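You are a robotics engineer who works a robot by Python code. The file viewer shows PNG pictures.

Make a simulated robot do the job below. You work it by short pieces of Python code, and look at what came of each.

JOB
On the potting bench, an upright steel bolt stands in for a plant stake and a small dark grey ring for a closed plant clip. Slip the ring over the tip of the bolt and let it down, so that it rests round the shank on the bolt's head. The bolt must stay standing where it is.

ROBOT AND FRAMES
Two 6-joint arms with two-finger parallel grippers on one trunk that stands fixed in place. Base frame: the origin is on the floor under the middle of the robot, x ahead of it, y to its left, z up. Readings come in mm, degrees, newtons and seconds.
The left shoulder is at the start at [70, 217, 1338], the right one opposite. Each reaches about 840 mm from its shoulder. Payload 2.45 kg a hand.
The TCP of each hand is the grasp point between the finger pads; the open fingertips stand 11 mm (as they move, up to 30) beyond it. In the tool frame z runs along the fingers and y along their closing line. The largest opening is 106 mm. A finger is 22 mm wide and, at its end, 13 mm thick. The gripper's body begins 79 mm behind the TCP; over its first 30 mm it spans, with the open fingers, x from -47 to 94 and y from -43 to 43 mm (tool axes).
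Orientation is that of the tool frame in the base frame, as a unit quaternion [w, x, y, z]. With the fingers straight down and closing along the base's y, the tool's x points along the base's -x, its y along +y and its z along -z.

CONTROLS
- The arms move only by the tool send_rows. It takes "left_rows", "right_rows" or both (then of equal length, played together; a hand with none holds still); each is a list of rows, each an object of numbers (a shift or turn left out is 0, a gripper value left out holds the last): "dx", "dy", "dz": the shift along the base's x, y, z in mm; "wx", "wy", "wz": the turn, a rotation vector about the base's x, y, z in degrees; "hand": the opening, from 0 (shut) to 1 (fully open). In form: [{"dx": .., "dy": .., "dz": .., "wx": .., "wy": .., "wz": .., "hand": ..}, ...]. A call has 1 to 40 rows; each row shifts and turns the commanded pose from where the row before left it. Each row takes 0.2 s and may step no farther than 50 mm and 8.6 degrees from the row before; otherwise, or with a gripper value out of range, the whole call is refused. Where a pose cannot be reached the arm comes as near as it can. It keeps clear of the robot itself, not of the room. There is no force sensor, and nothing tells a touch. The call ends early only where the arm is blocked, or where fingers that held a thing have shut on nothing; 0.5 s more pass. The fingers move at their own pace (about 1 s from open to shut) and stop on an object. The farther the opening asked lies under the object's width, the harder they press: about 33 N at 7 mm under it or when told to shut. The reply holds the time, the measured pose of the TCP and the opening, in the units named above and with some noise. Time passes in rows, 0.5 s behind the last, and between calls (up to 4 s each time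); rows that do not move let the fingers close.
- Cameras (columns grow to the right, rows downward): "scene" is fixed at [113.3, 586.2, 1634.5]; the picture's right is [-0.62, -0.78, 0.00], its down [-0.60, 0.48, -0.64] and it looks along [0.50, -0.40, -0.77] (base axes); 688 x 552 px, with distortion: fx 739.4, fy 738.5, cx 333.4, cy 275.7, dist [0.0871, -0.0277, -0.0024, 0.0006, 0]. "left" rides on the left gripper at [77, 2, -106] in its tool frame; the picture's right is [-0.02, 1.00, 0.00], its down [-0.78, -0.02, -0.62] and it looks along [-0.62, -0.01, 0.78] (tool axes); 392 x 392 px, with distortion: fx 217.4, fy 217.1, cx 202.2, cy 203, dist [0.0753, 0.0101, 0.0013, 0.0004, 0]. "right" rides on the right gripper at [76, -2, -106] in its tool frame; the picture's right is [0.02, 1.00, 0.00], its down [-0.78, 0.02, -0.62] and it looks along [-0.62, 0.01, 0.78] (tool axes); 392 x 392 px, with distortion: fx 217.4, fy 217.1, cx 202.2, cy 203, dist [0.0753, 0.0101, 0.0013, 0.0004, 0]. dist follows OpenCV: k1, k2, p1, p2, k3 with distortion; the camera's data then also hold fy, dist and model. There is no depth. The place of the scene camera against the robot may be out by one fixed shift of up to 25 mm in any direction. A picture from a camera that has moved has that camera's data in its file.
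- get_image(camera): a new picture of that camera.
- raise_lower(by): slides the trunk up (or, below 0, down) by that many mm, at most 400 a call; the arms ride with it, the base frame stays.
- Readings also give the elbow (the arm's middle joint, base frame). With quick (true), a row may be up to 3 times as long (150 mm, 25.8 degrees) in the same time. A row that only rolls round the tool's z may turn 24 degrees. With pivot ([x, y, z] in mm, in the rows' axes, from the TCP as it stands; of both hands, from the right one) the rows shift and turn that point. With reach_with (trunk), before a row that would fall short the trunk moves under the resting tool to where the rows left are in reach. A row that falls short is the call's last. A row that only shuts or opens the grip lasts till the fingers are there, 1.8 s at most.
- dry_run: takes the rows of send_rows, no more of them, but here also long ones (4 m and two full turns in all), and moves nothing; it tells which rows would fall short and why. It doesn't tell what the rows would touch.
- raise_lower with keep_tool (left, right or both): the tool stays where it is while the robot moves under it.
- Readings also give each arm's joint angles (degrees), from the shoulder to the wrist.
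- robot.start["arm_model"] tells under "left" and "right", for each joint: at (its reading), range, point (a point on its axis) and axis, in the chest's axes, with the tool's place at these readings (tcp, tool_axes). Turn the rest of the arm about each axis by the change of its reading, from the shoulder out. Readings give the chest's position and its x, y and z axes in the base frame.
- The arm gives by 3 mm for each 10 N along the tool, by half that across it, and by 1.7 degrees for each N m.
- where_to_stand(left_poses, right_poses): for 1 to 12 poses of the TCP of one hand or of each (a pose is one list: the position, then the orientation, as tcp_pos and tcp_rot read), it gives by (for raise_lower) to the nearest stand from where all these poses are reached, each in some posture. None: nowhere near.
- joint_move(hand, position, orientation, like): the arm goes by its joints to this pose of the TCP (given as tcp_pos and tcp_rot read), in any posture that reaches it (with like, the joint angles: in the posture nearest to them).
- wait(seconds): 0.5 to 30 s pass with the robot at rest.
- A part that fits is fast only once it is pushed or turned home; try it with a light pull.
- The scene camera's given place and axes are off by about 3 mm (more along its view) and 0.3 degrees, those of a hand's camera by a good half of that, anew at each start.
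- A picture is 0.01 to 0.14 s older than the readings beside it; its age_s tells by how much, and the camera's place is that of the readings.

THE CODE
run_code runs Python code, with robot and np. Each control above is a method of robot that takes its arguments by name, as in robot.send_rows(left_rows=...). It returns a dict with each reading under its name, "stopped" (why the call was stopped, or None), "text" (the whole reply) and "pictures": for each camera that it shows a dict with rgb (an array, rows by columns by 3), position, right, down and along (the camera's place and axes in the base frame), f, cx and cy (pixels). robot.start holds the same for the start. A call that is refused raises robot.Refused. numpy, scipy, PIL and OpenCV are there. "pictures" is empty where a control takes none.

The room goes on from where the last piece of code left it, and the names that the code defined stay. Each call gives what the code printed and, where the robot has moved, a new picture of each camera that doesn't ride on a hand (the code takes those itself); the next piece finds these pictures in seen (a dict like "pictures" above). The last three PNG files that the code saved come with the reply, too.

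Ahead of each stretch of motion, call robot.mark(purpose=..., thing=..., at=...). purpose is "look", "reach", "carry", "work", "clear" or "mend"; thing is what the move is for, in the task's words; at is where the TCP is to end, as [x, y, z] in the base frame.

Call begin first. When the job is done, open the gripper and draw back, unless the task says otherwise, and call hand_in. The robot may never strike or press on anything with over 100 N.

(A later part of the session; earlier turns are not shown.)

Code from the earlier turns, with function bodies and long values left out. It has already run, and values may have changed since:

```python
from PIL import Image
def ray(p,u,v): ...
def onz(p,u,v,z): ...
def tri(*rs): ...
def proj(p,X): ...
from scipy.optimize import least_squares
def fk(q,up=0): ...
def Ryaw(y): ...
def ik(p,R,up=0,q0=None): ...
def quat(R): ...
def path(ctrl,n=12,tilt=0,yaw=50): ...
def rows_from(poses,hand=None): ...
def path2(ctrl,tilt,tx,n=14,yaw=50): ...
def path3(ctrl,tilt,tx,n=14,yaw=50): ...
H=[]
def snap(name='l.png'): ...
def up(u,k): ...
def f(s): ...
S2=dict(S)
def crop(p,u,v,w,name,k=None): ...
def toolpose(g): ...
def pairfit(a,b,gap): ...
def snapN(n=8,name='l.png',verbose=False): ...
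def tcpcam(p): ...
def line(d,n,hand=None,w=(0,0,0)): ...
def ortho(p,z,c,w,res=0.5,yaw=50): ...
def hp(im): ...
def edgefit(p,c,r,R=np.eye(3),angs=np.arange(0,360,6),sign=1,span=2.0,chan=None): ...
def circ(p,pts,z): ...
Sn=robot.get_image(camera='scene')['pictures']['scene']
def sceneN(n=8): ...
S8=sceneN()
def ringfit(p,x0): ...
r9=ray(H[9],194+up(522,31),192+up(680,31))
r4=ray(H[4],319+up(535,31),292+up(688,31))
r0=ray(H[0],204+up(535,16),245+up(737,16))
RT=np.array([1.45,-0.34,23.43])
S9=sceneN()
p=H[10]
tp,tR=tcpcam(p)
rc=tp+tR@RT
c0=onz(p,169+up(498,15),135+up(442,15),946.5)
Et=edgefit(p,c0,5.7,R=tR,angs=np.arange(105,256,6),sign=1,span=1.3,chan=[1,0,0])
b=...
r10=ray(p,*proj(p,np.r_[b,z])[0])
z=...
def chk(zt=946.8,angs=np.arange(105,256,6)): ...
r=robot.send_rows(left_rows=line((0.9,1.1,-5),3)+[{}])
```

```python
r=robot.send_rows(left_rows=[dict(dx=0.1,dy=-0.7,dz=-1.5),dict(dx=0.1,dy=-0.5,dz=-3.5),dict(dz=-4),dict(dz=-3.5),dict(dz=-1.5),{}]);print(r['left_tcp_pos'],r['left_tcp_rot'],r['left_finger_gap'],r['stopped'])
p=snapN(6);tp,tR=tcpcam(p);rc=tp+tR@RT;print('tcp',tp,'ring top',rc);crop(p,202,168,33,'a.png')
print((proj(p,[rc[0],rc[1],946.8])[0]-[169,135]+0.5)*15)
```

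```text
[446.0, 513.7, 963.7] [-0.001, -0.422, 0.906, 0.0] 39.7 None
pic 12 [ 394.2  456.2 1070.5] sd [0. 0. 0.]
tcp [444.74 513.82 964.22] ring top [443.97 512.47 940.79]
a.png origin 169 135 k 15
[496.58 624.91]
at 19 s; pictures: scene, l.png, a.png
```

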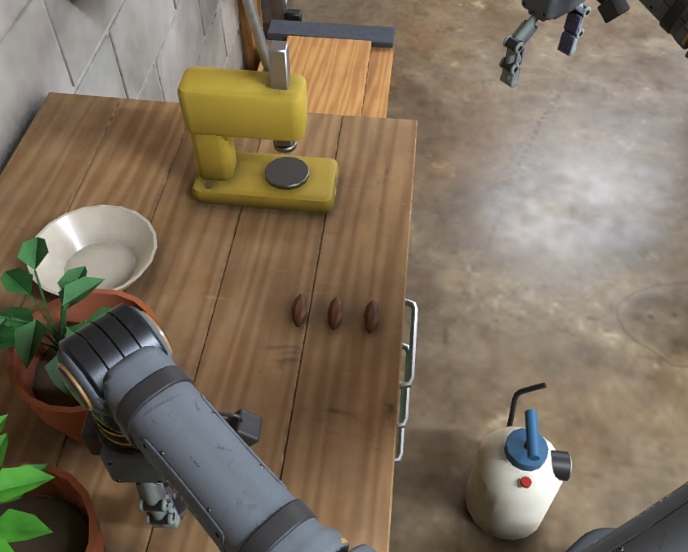

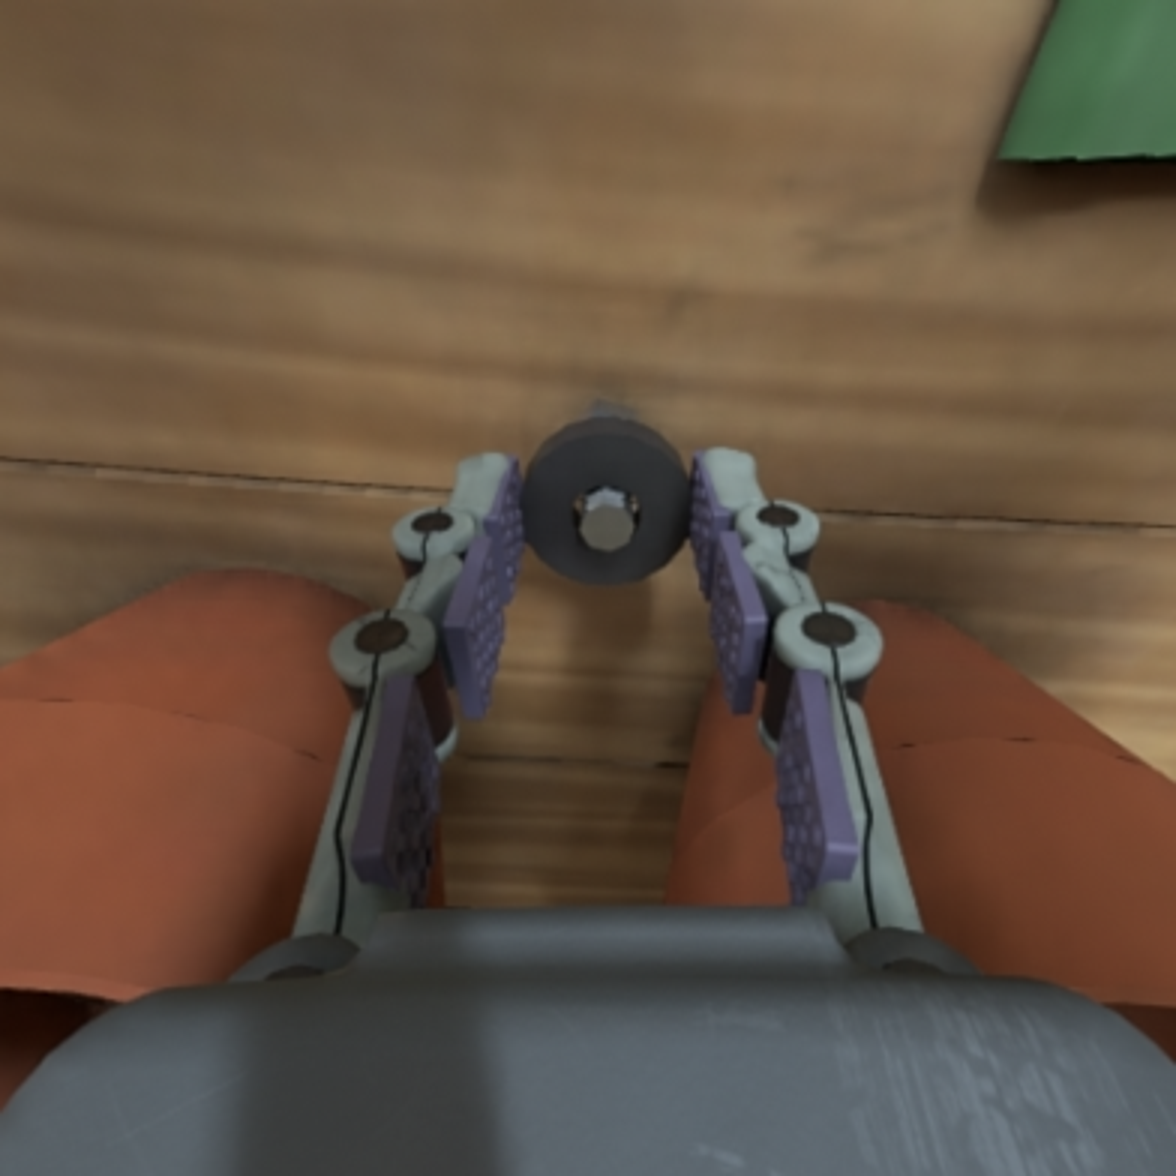

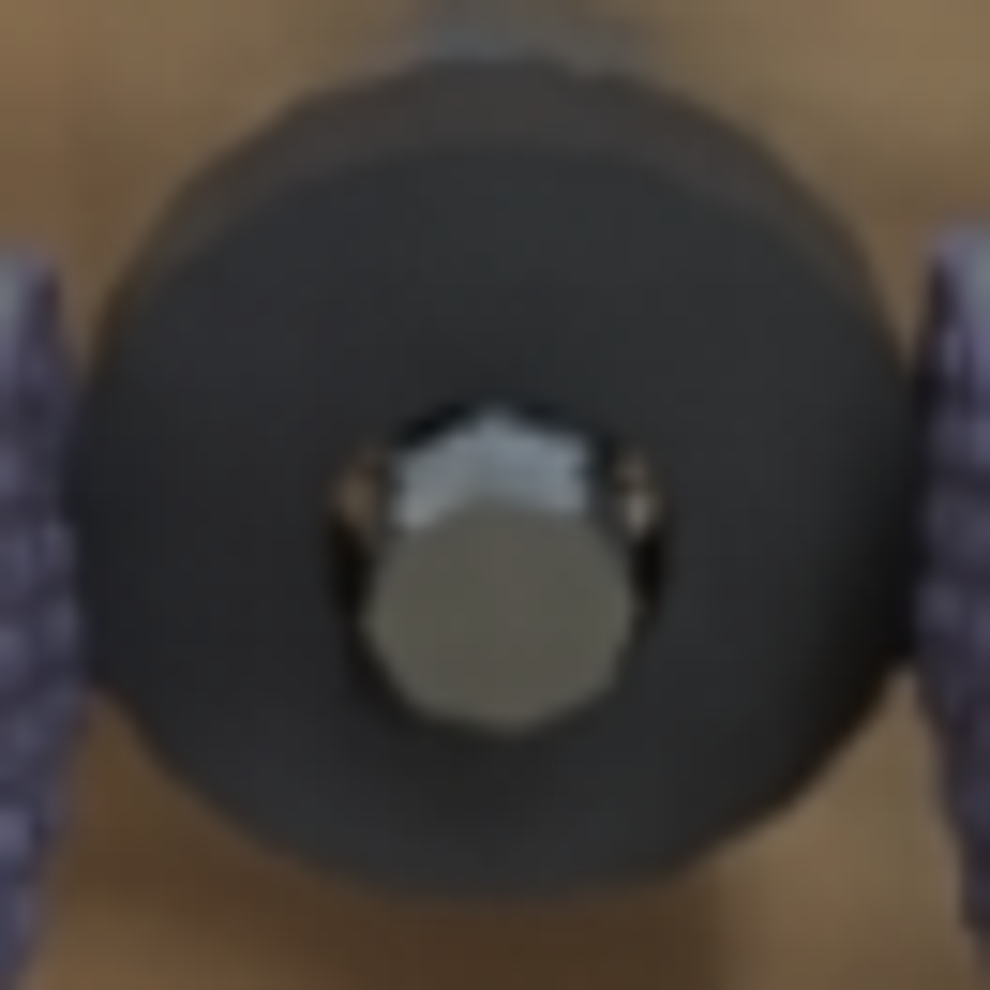

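```python
def rimfit(obs,x0):
    def f(a): return [np.linalg.norm(onz(p,u,v,a[2])[:2]-a[:2])-a[3] for p,u,v in obs]
    s=least_squares(f,x0);return s.x,s.fun
h=lambda i,L:[(H[i],u/3,v/3) for u,v in L];sc=lambda L:[(S2,u/2,v/2) for u,v in L]
A=rimfit(sc([(205,580),(270,597),(312,640),(324,700),(300,765),(245,805),(160,824),(70,810),(20,770)])+h(10,[(10,853),(150,868),(280,905)])+h(12,[(10,990),(120,1002)]),[590,530,1010,65])
B=rimfit(sc([(60,925),(130,945),(175,985),(200,1040),(203,1090)])+h(10,[(940,893),(1080,884),(1170,890)])+h(12,[(1090,1003),(1170,1005)]),[450,640,1010,65])
print(A,B)
for a in (A[0],B[0]):
    t=np.radians(np.arange(0,360,10));Q=(np.c_[a[0]+a[3]*np.cos(t),a[1]+a[3]*np.sin(t),a[2]+0*t]-[tp[0],tp[1],940.2])@tR
    print(Q[np.argsort(np.linalg.norm(Q[:,:2],axis=1))[:5]])
```

```text
(array([ 584.29,  506.46, 1028.9 ,   73.2 ]), array([ 1.42, -0.66, -2.26, -0.12,  4.46,  2.27, -2.68, -2.04,  1.85,
       -2.59, -1.52, -1.71,  1.49,  2.07])) (array([ 447.09,  647.17, 1028.31,   74.92]), array([ 0.85, -1.05, -1.04,  0.95,  2.82, -1.44, -2.23, -2.79,  2.34,
        1.59]))
[[-36.68 -55.31 -88.99]
 [-47.13 -48.   -89.  ]
 [-27.65 -64.33 -88.98]
 [-58.7  -42.61 -89.03]
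 [-20.33 -74.78 -88.99]]
[[-45.98  35.98 -88.18]
 [-38.49  46.68 -88.12]
 [-55.21  26.75 -88.24]
 [-32.98  58.52 -88.07]
 [-65.9   19.25 -88.29]]
at 19 s; pictures: none, as the robot has not moved
```

```python
from PIL import ImageDraw
S12=sceneN()
def overlay(Sx,tp,tR,u,v,w,name):
    k=1000//(2*w);im=Image.fromarray((255*(Sx['rgb']/255.)**0.65).astype(np.uint8)).crop((u-w,v-w,u+w,v+w)).resize((2*w*k,2*w*k),Image.BICUBIC);d=ImageDraw.Draw(im)
    t=np.radians(np.arange(0,361,10))
    for Q,col in [(np.c_[58*np.cos(t)+1.4,58*np.sin(t),-89+0*t],'red'),(np.array([[-25,43,-79],[28,43,-79],[28,-43,-79],[-25,-43,-79],[-25,43,-79]]),'yellow'),(np.array([[-46,20,-100],[-46,-20,-100]]),'cyan')]:
        uv=(proj(Sx,Q@tR.T+tp)-[u-w,v-w]+0.5)*k;d.line([tuple(x) for x in uv],fill=col)
    im.save(name)
overlay(S12,*tcpcam(H[12]),130,460,70,'a.png');overlay(Sn,*tcpcam(H[6]),330,350,80,'b.png');overlay(S8,*tcpcam(H[9]),190,440,70,'c.png')
```

```text
at 19 s; pictures: a.png, b.png, c.png
```

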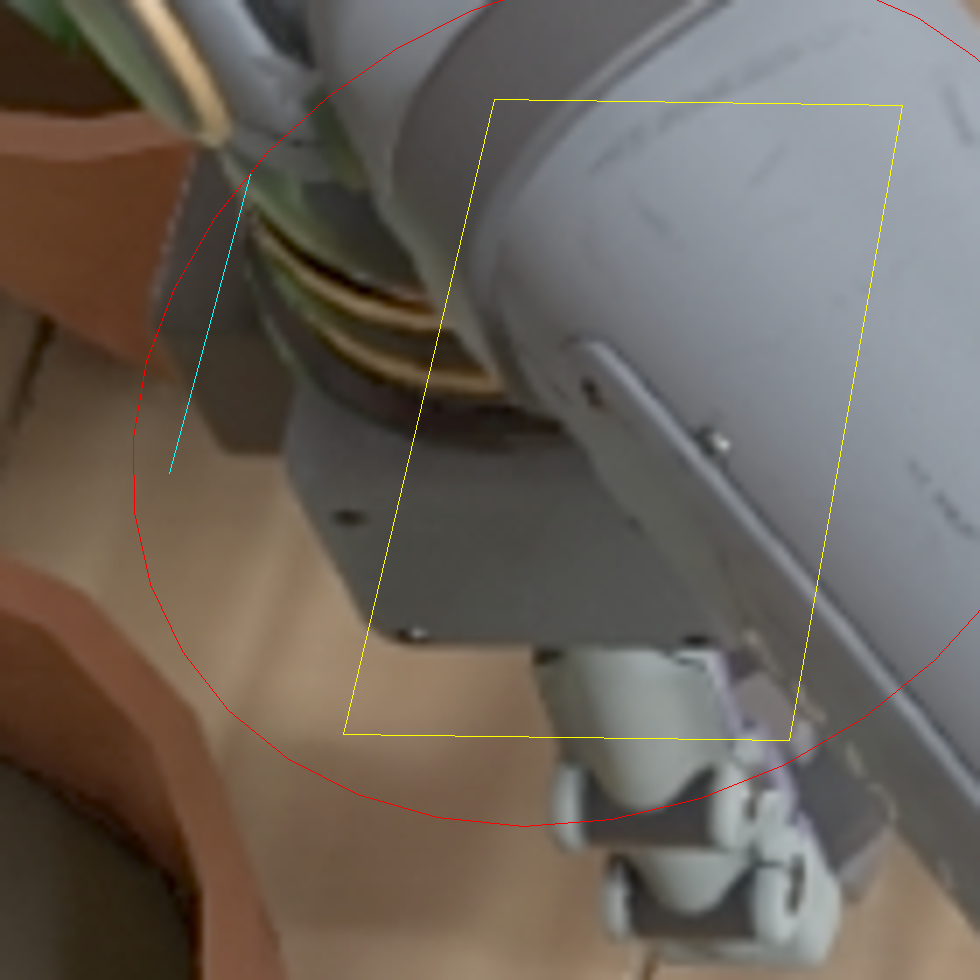

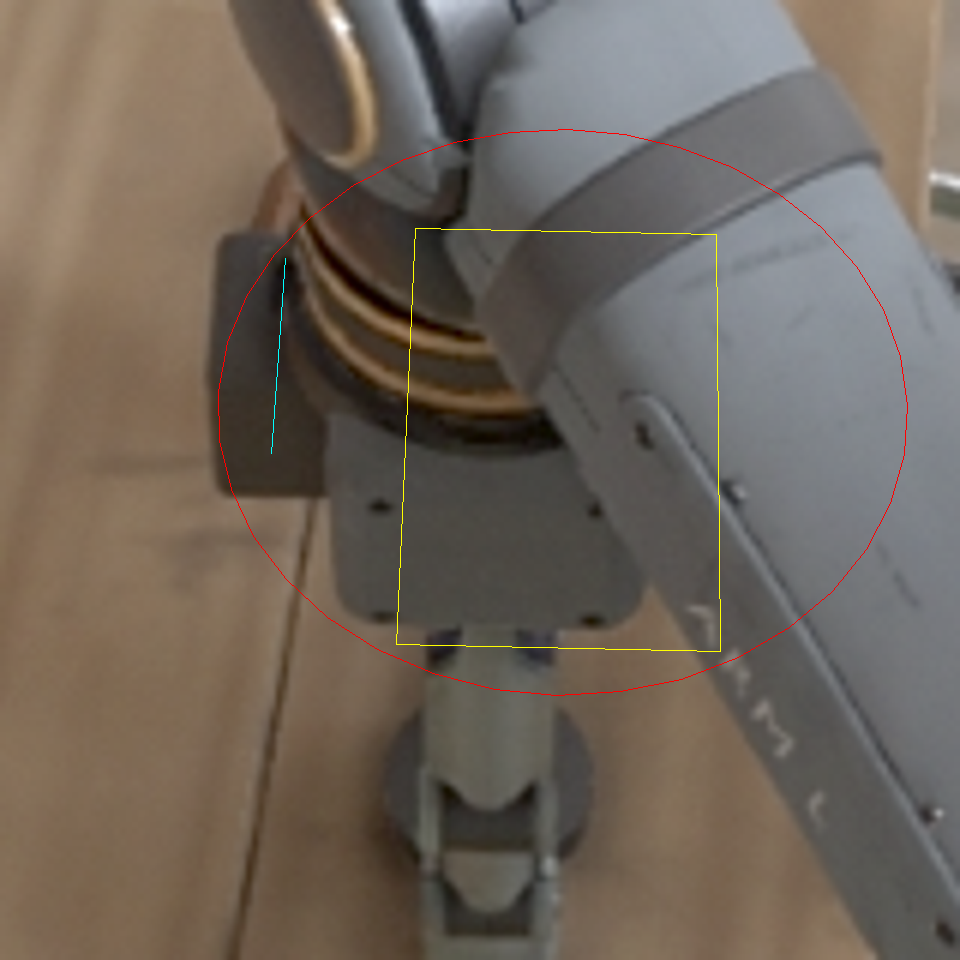

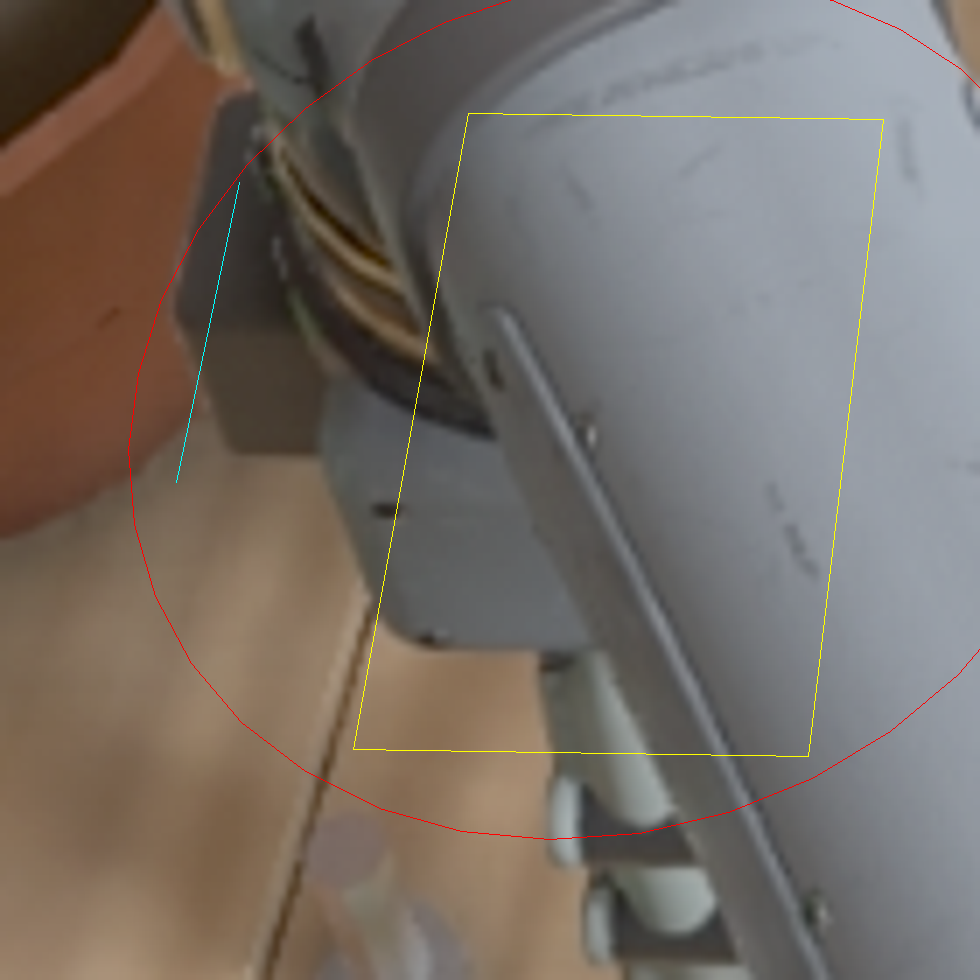

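```python
robot.mark(purpose='carry',thing='small dark grey ring',at=[445,513.5,940])
r=robot.send_rows(left_rows=line((-0.3,-0.3,-23.6),6)+[{}]);print(r['left_tcp_pos'],r['left_tcp_rot'],r['left_finger_gap'],r['stopped'])
p=snapN(6);tp,tR=tcpcam(p);rc=tp+tR@RT;print('tcp',tp,'ring top',rc);crop(p,202,178,45,'a.png')
print((proj(p,[rc[0],rc[1],946.8])[0]-[157,133]+0.5)*11)
```

```text
[445.7, 513.7, 938.5] [0.0, -0.422, 0.906, 0.0] 39.7 None
pic 13 [ 395.5  456.5 1045.9] sd [0. 0. 0.]
tcp [445.96 514.05 939.55] ring top [445.18 512.67 916.12]
a.png origin 157 133 k 11
[495.38 728.14]
at 20 s; pictures: scene, l.png, a.png
```

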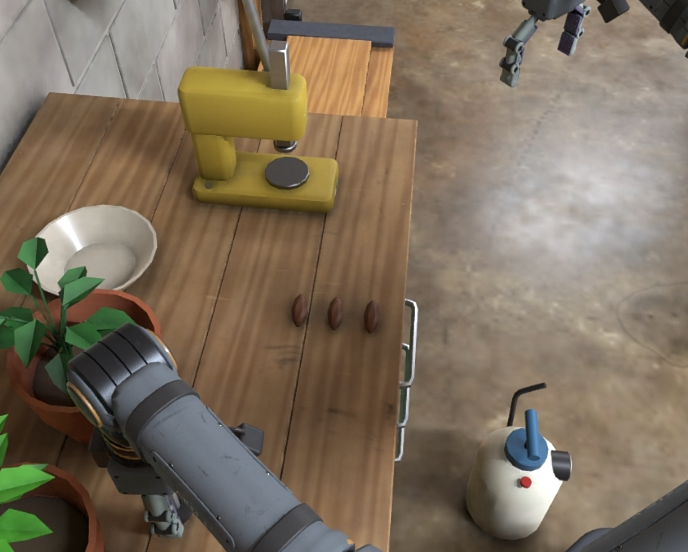

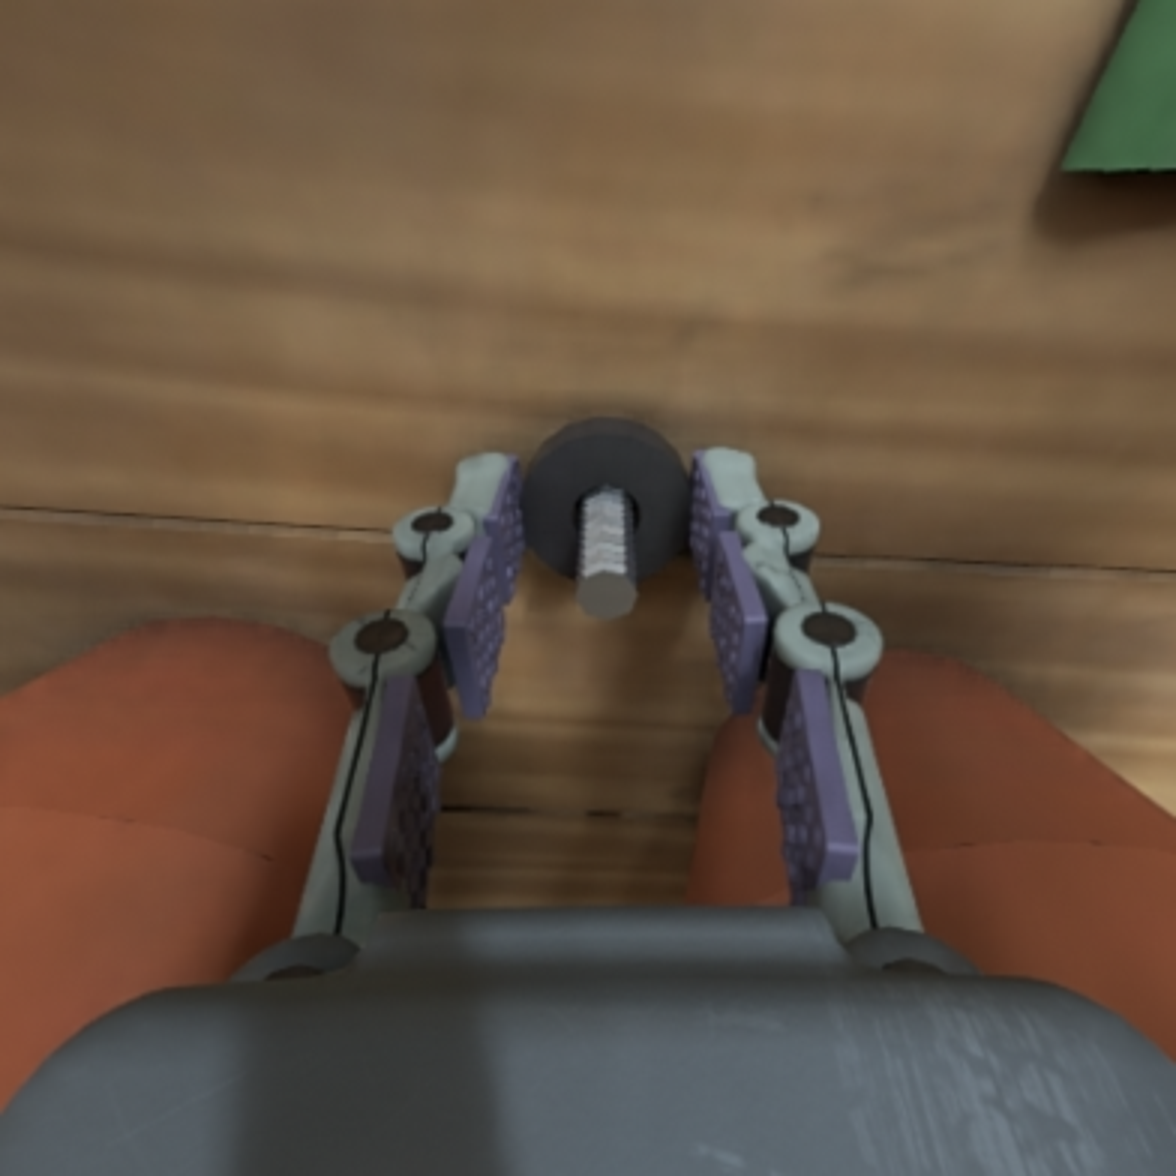

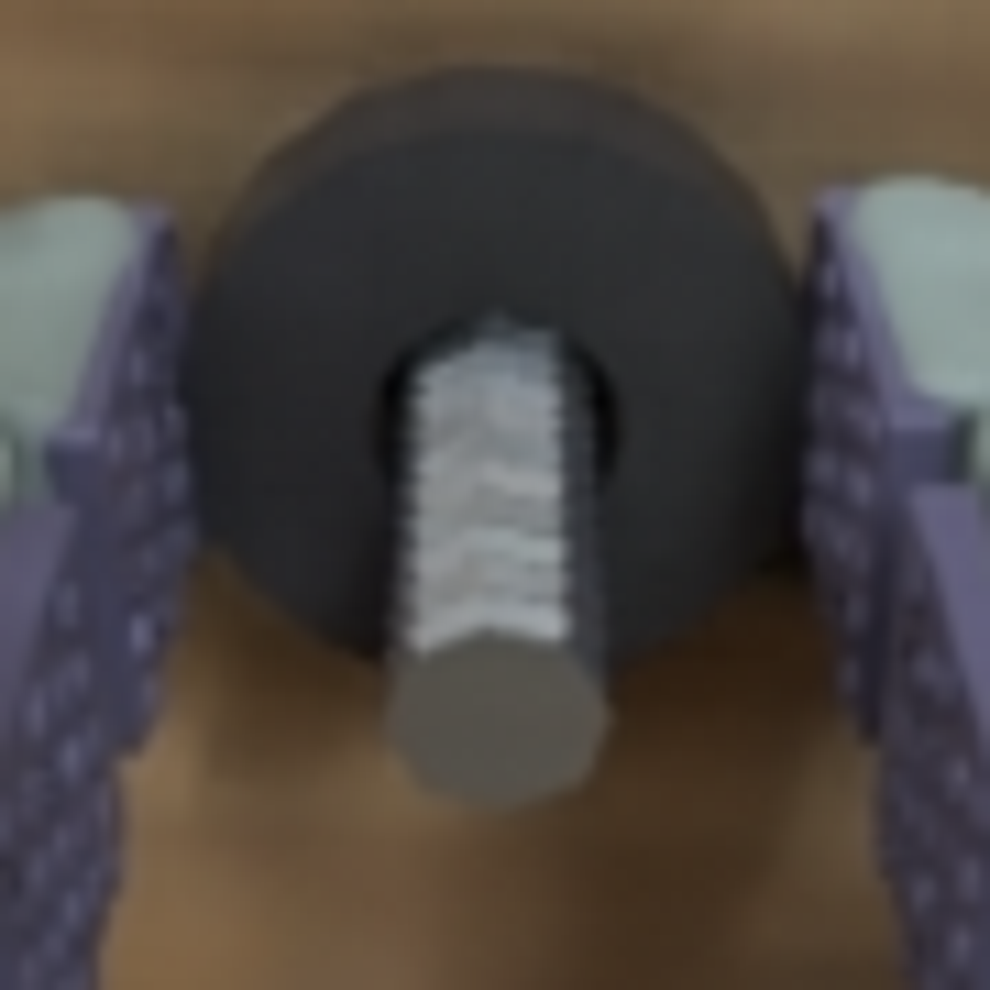

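```python
robot.mark(purpose='clear',thing='small dark grey ring',at=[405,425,1010])
r=robot.send_rows(left_rows=[{'hand':0.52}]);print(r['left_tcp_pos'],r['left_finger_gap'],r['stopped'])
p=snapN(6);print(tcpcam(p)[0]);crop(p,202,178,45,'a.png')
n=8;t=np.linspace(0,1,n+1);s=(0.3*t+0.7*(3*t*t-2*t**3))[:,None]
B=np.array([[0,0,0],[-8,-10,45],[-32,-38,70],[-45,-90,70.]])
pts=(1-s)**3*B[0]+3*s*(1-s)**2*B[1]+3*s*s*(1-s)*B[2]+s**3*B[3]
rows=rows_from([(x,np.eye(3)) for x in pts]);print(pts@tR)
print(robot.dry_run(left_rows=rows)['text'])
```

```text
[447.4, 513.6, 939.0] 55.3 None
pic 14 [ 395.  456. 1046.] sd [0. 0. 0.]
[445.48 513.58 939.67]
a.png origin 157 133 k 11
[[  0.     0.     0.  ]
 [  2.96  -0.04  -8.83]
 [  9.56  -0.19 -22.78]
 [ 20.58  -0.88 -38.12]
 [ 35.9   -2.84 -51.72]
 [ 54.13  -6.73 -61.59]
 [ 72.77 -12.43 -67.18]
 [ 88.6  -18.66 -69.3 ]
 [ 98.22 -23.09 -69.61]]
every row is in reach
at 22 s; pictures: scene, l.png, a.png
```

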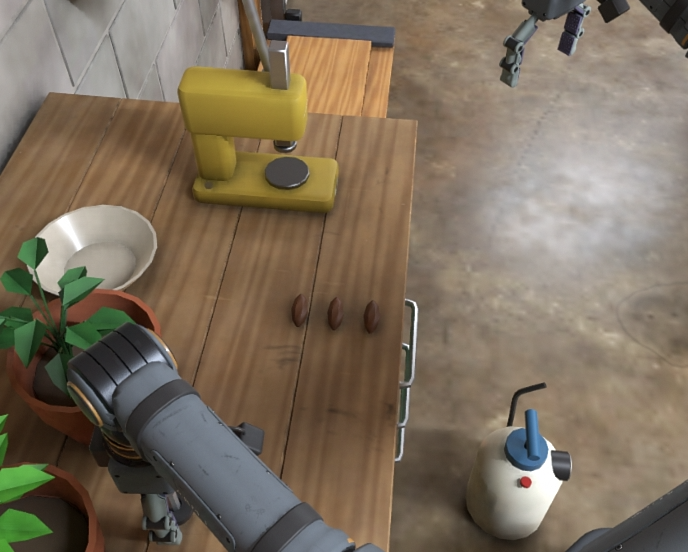

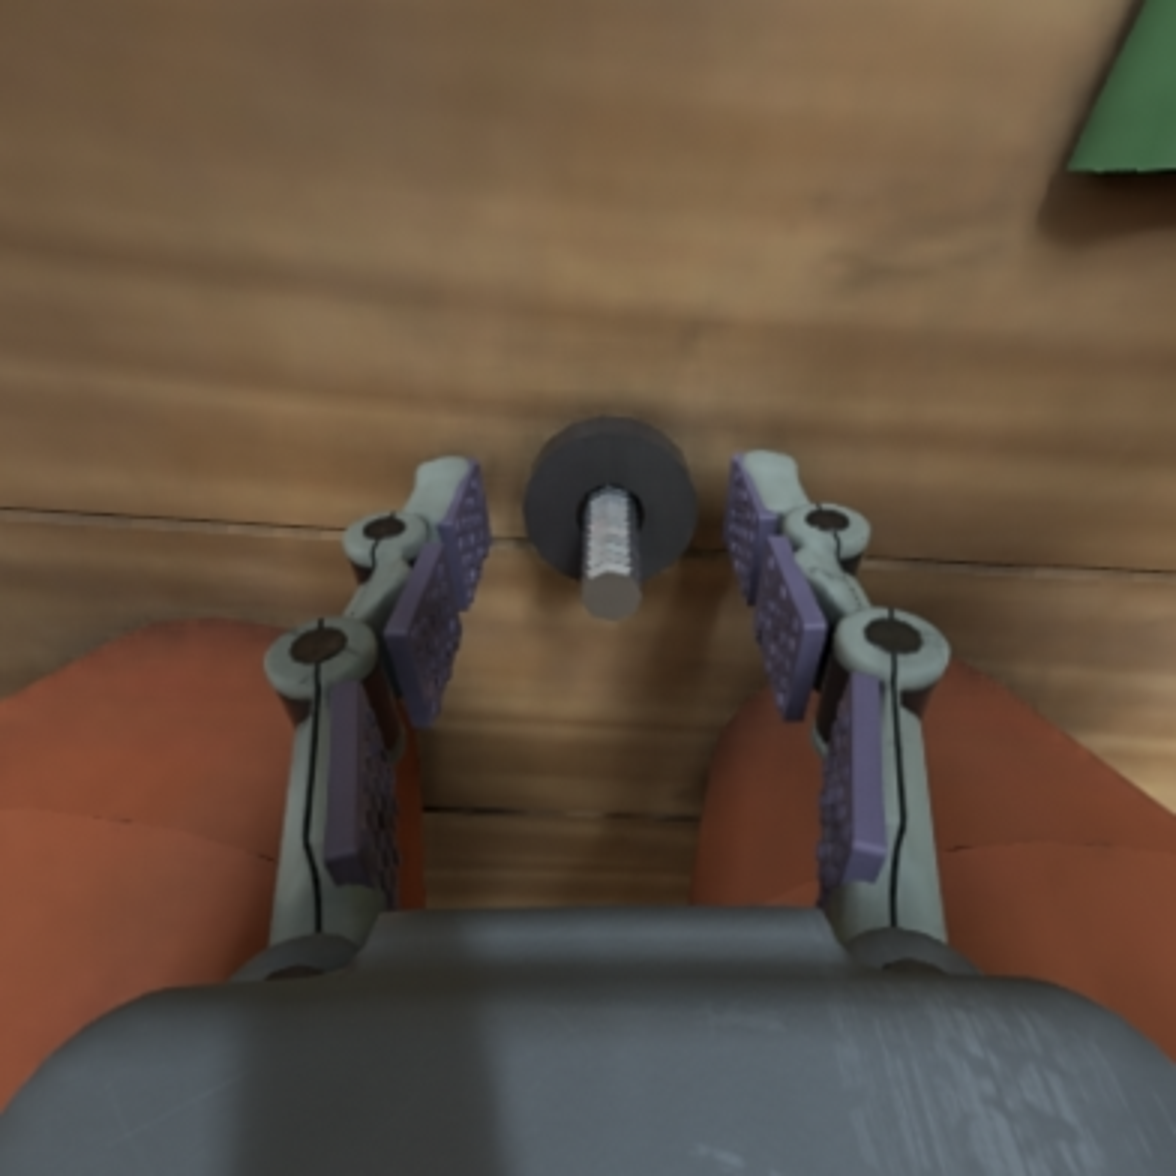

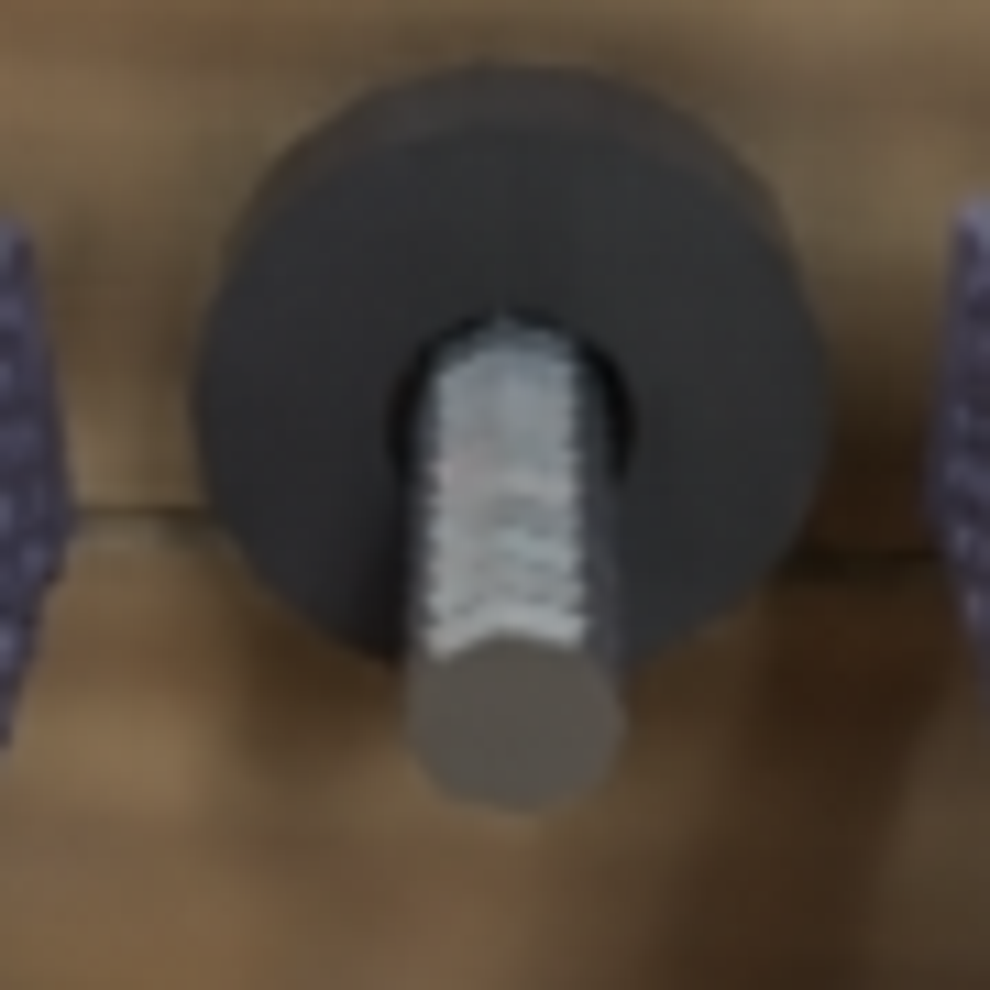

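```python
robot.mark(purpose='clear',thing='small dark grey ring',at=[401,424,1009])
r=robot.send_rows(left_rows=rows);print(r['left_tcp_pos'],r['left_finger_gap'],r['stopped'])
p=snapN(6);u,v=proj(p,[444.5,512.5,925])[0];crop(p,u,v,35,'a.png')
Sf=sceneN();crop(Sf,174,503,25,'c.png')
```

```text
[402.1, 423.3, 1009.5] 55.3 None
pic 15 [ 349.9  365.8 1117.3] sd [0. 0. 0.]
a.png origin 188 181 k 14
c.png origin 149 478 k 20
at 24 s; pictures: scene, l.png, a.png, c.png
```

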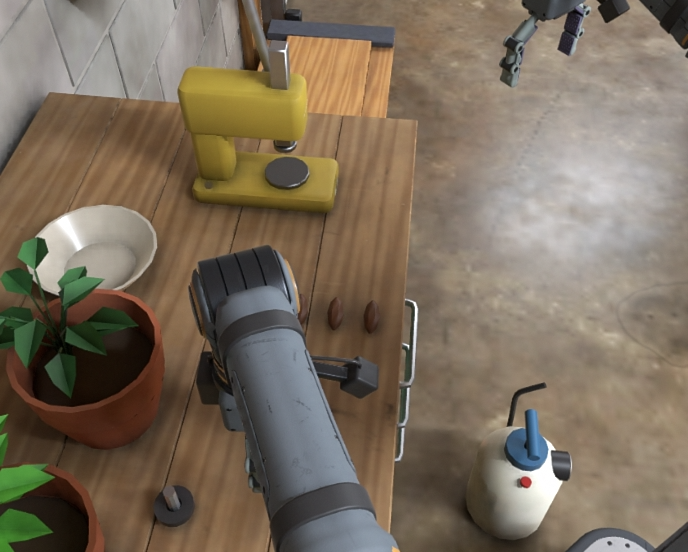

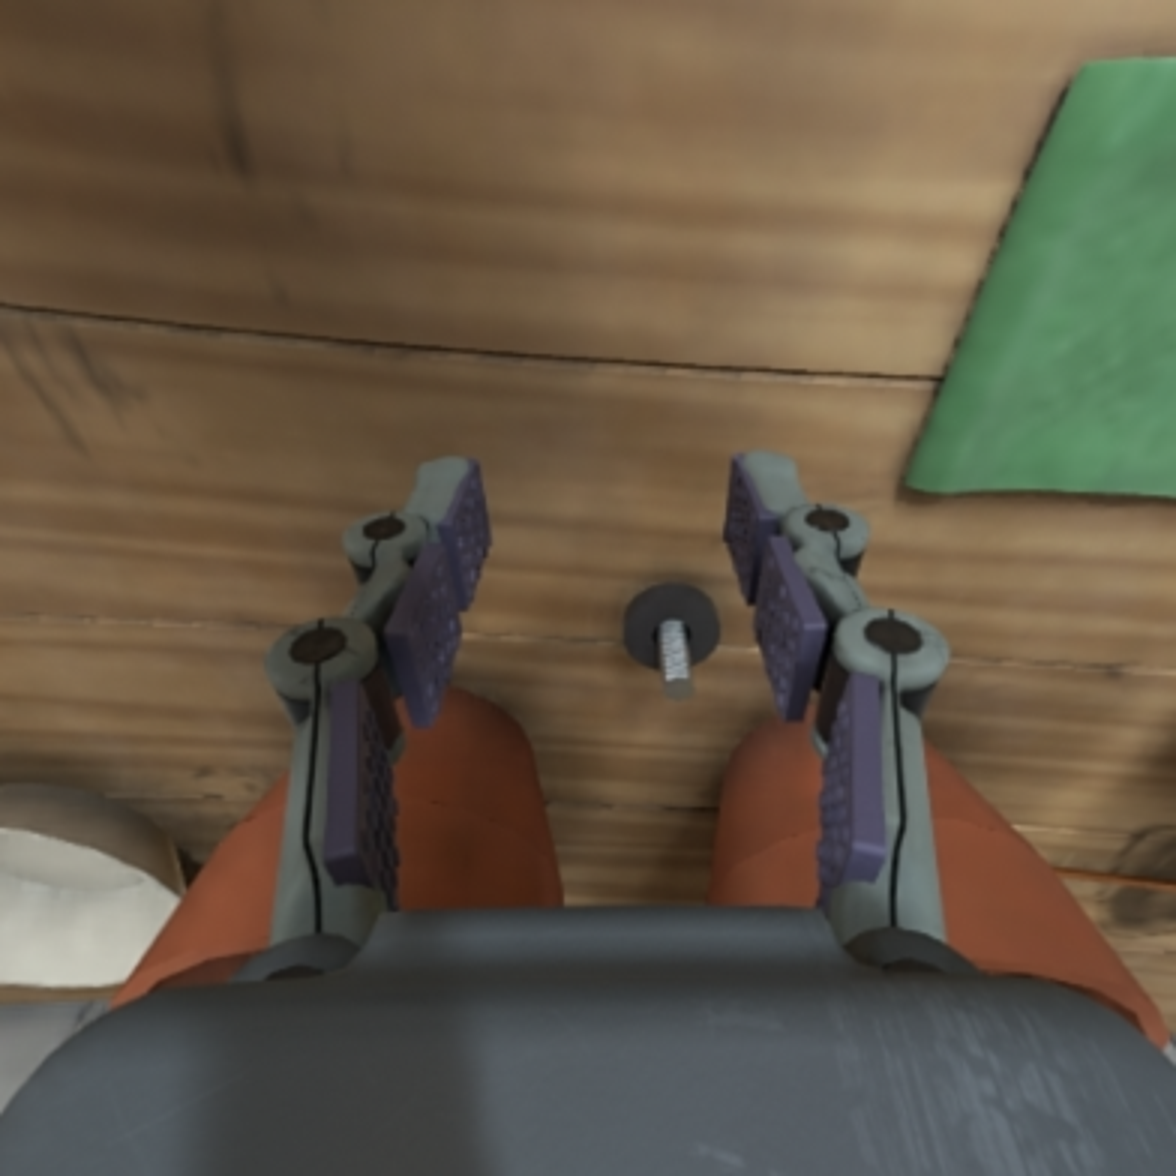

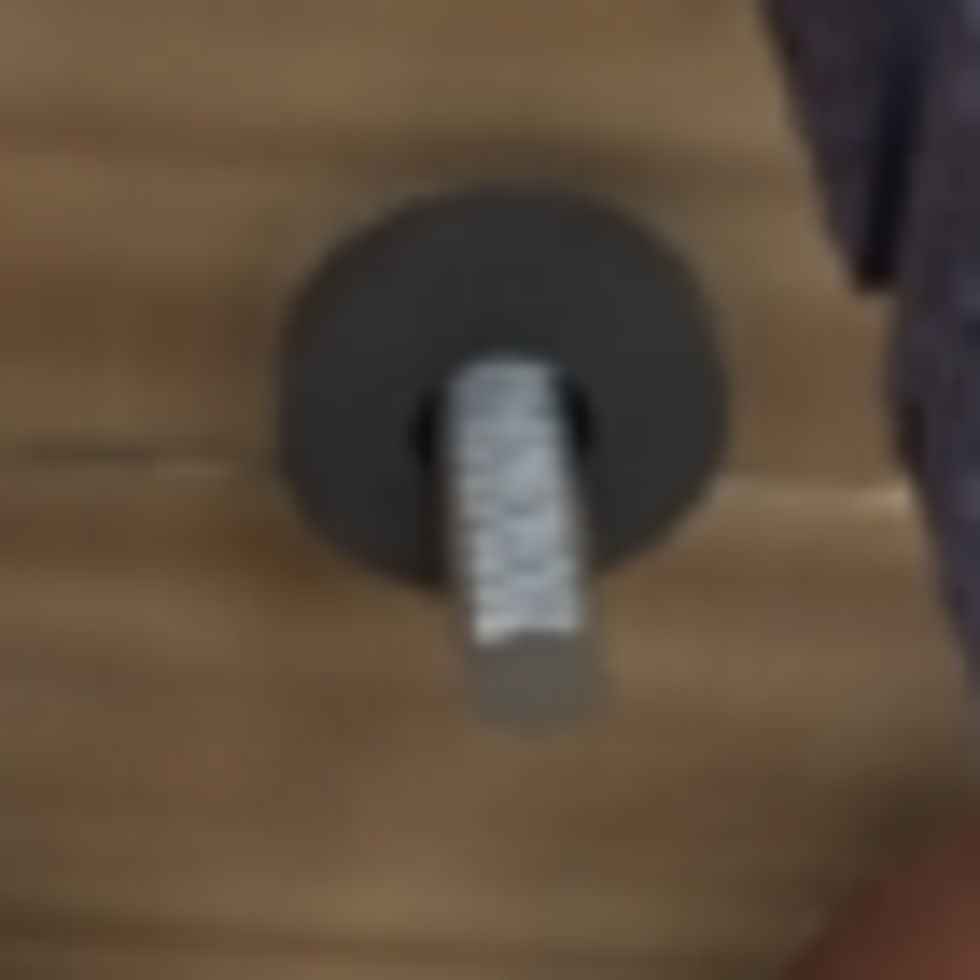

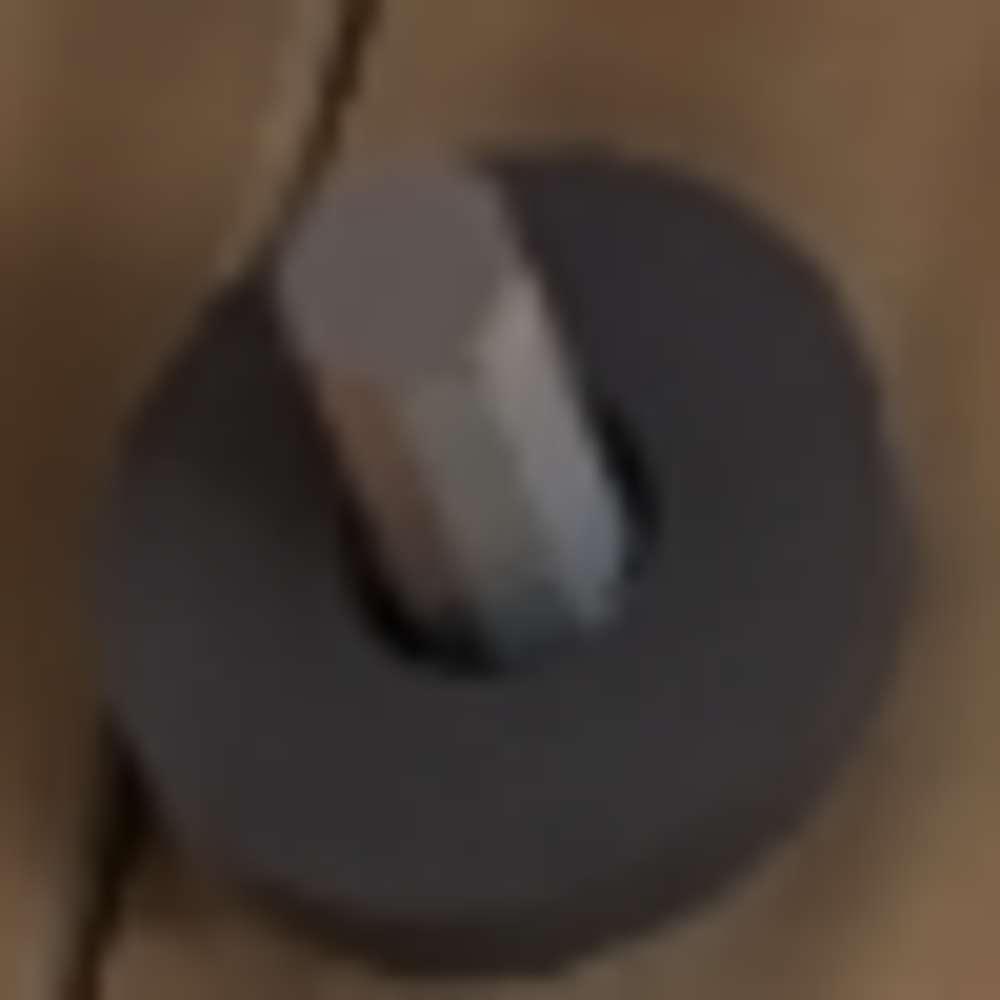

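Request:
hand_in()

```text
Handed in.
```

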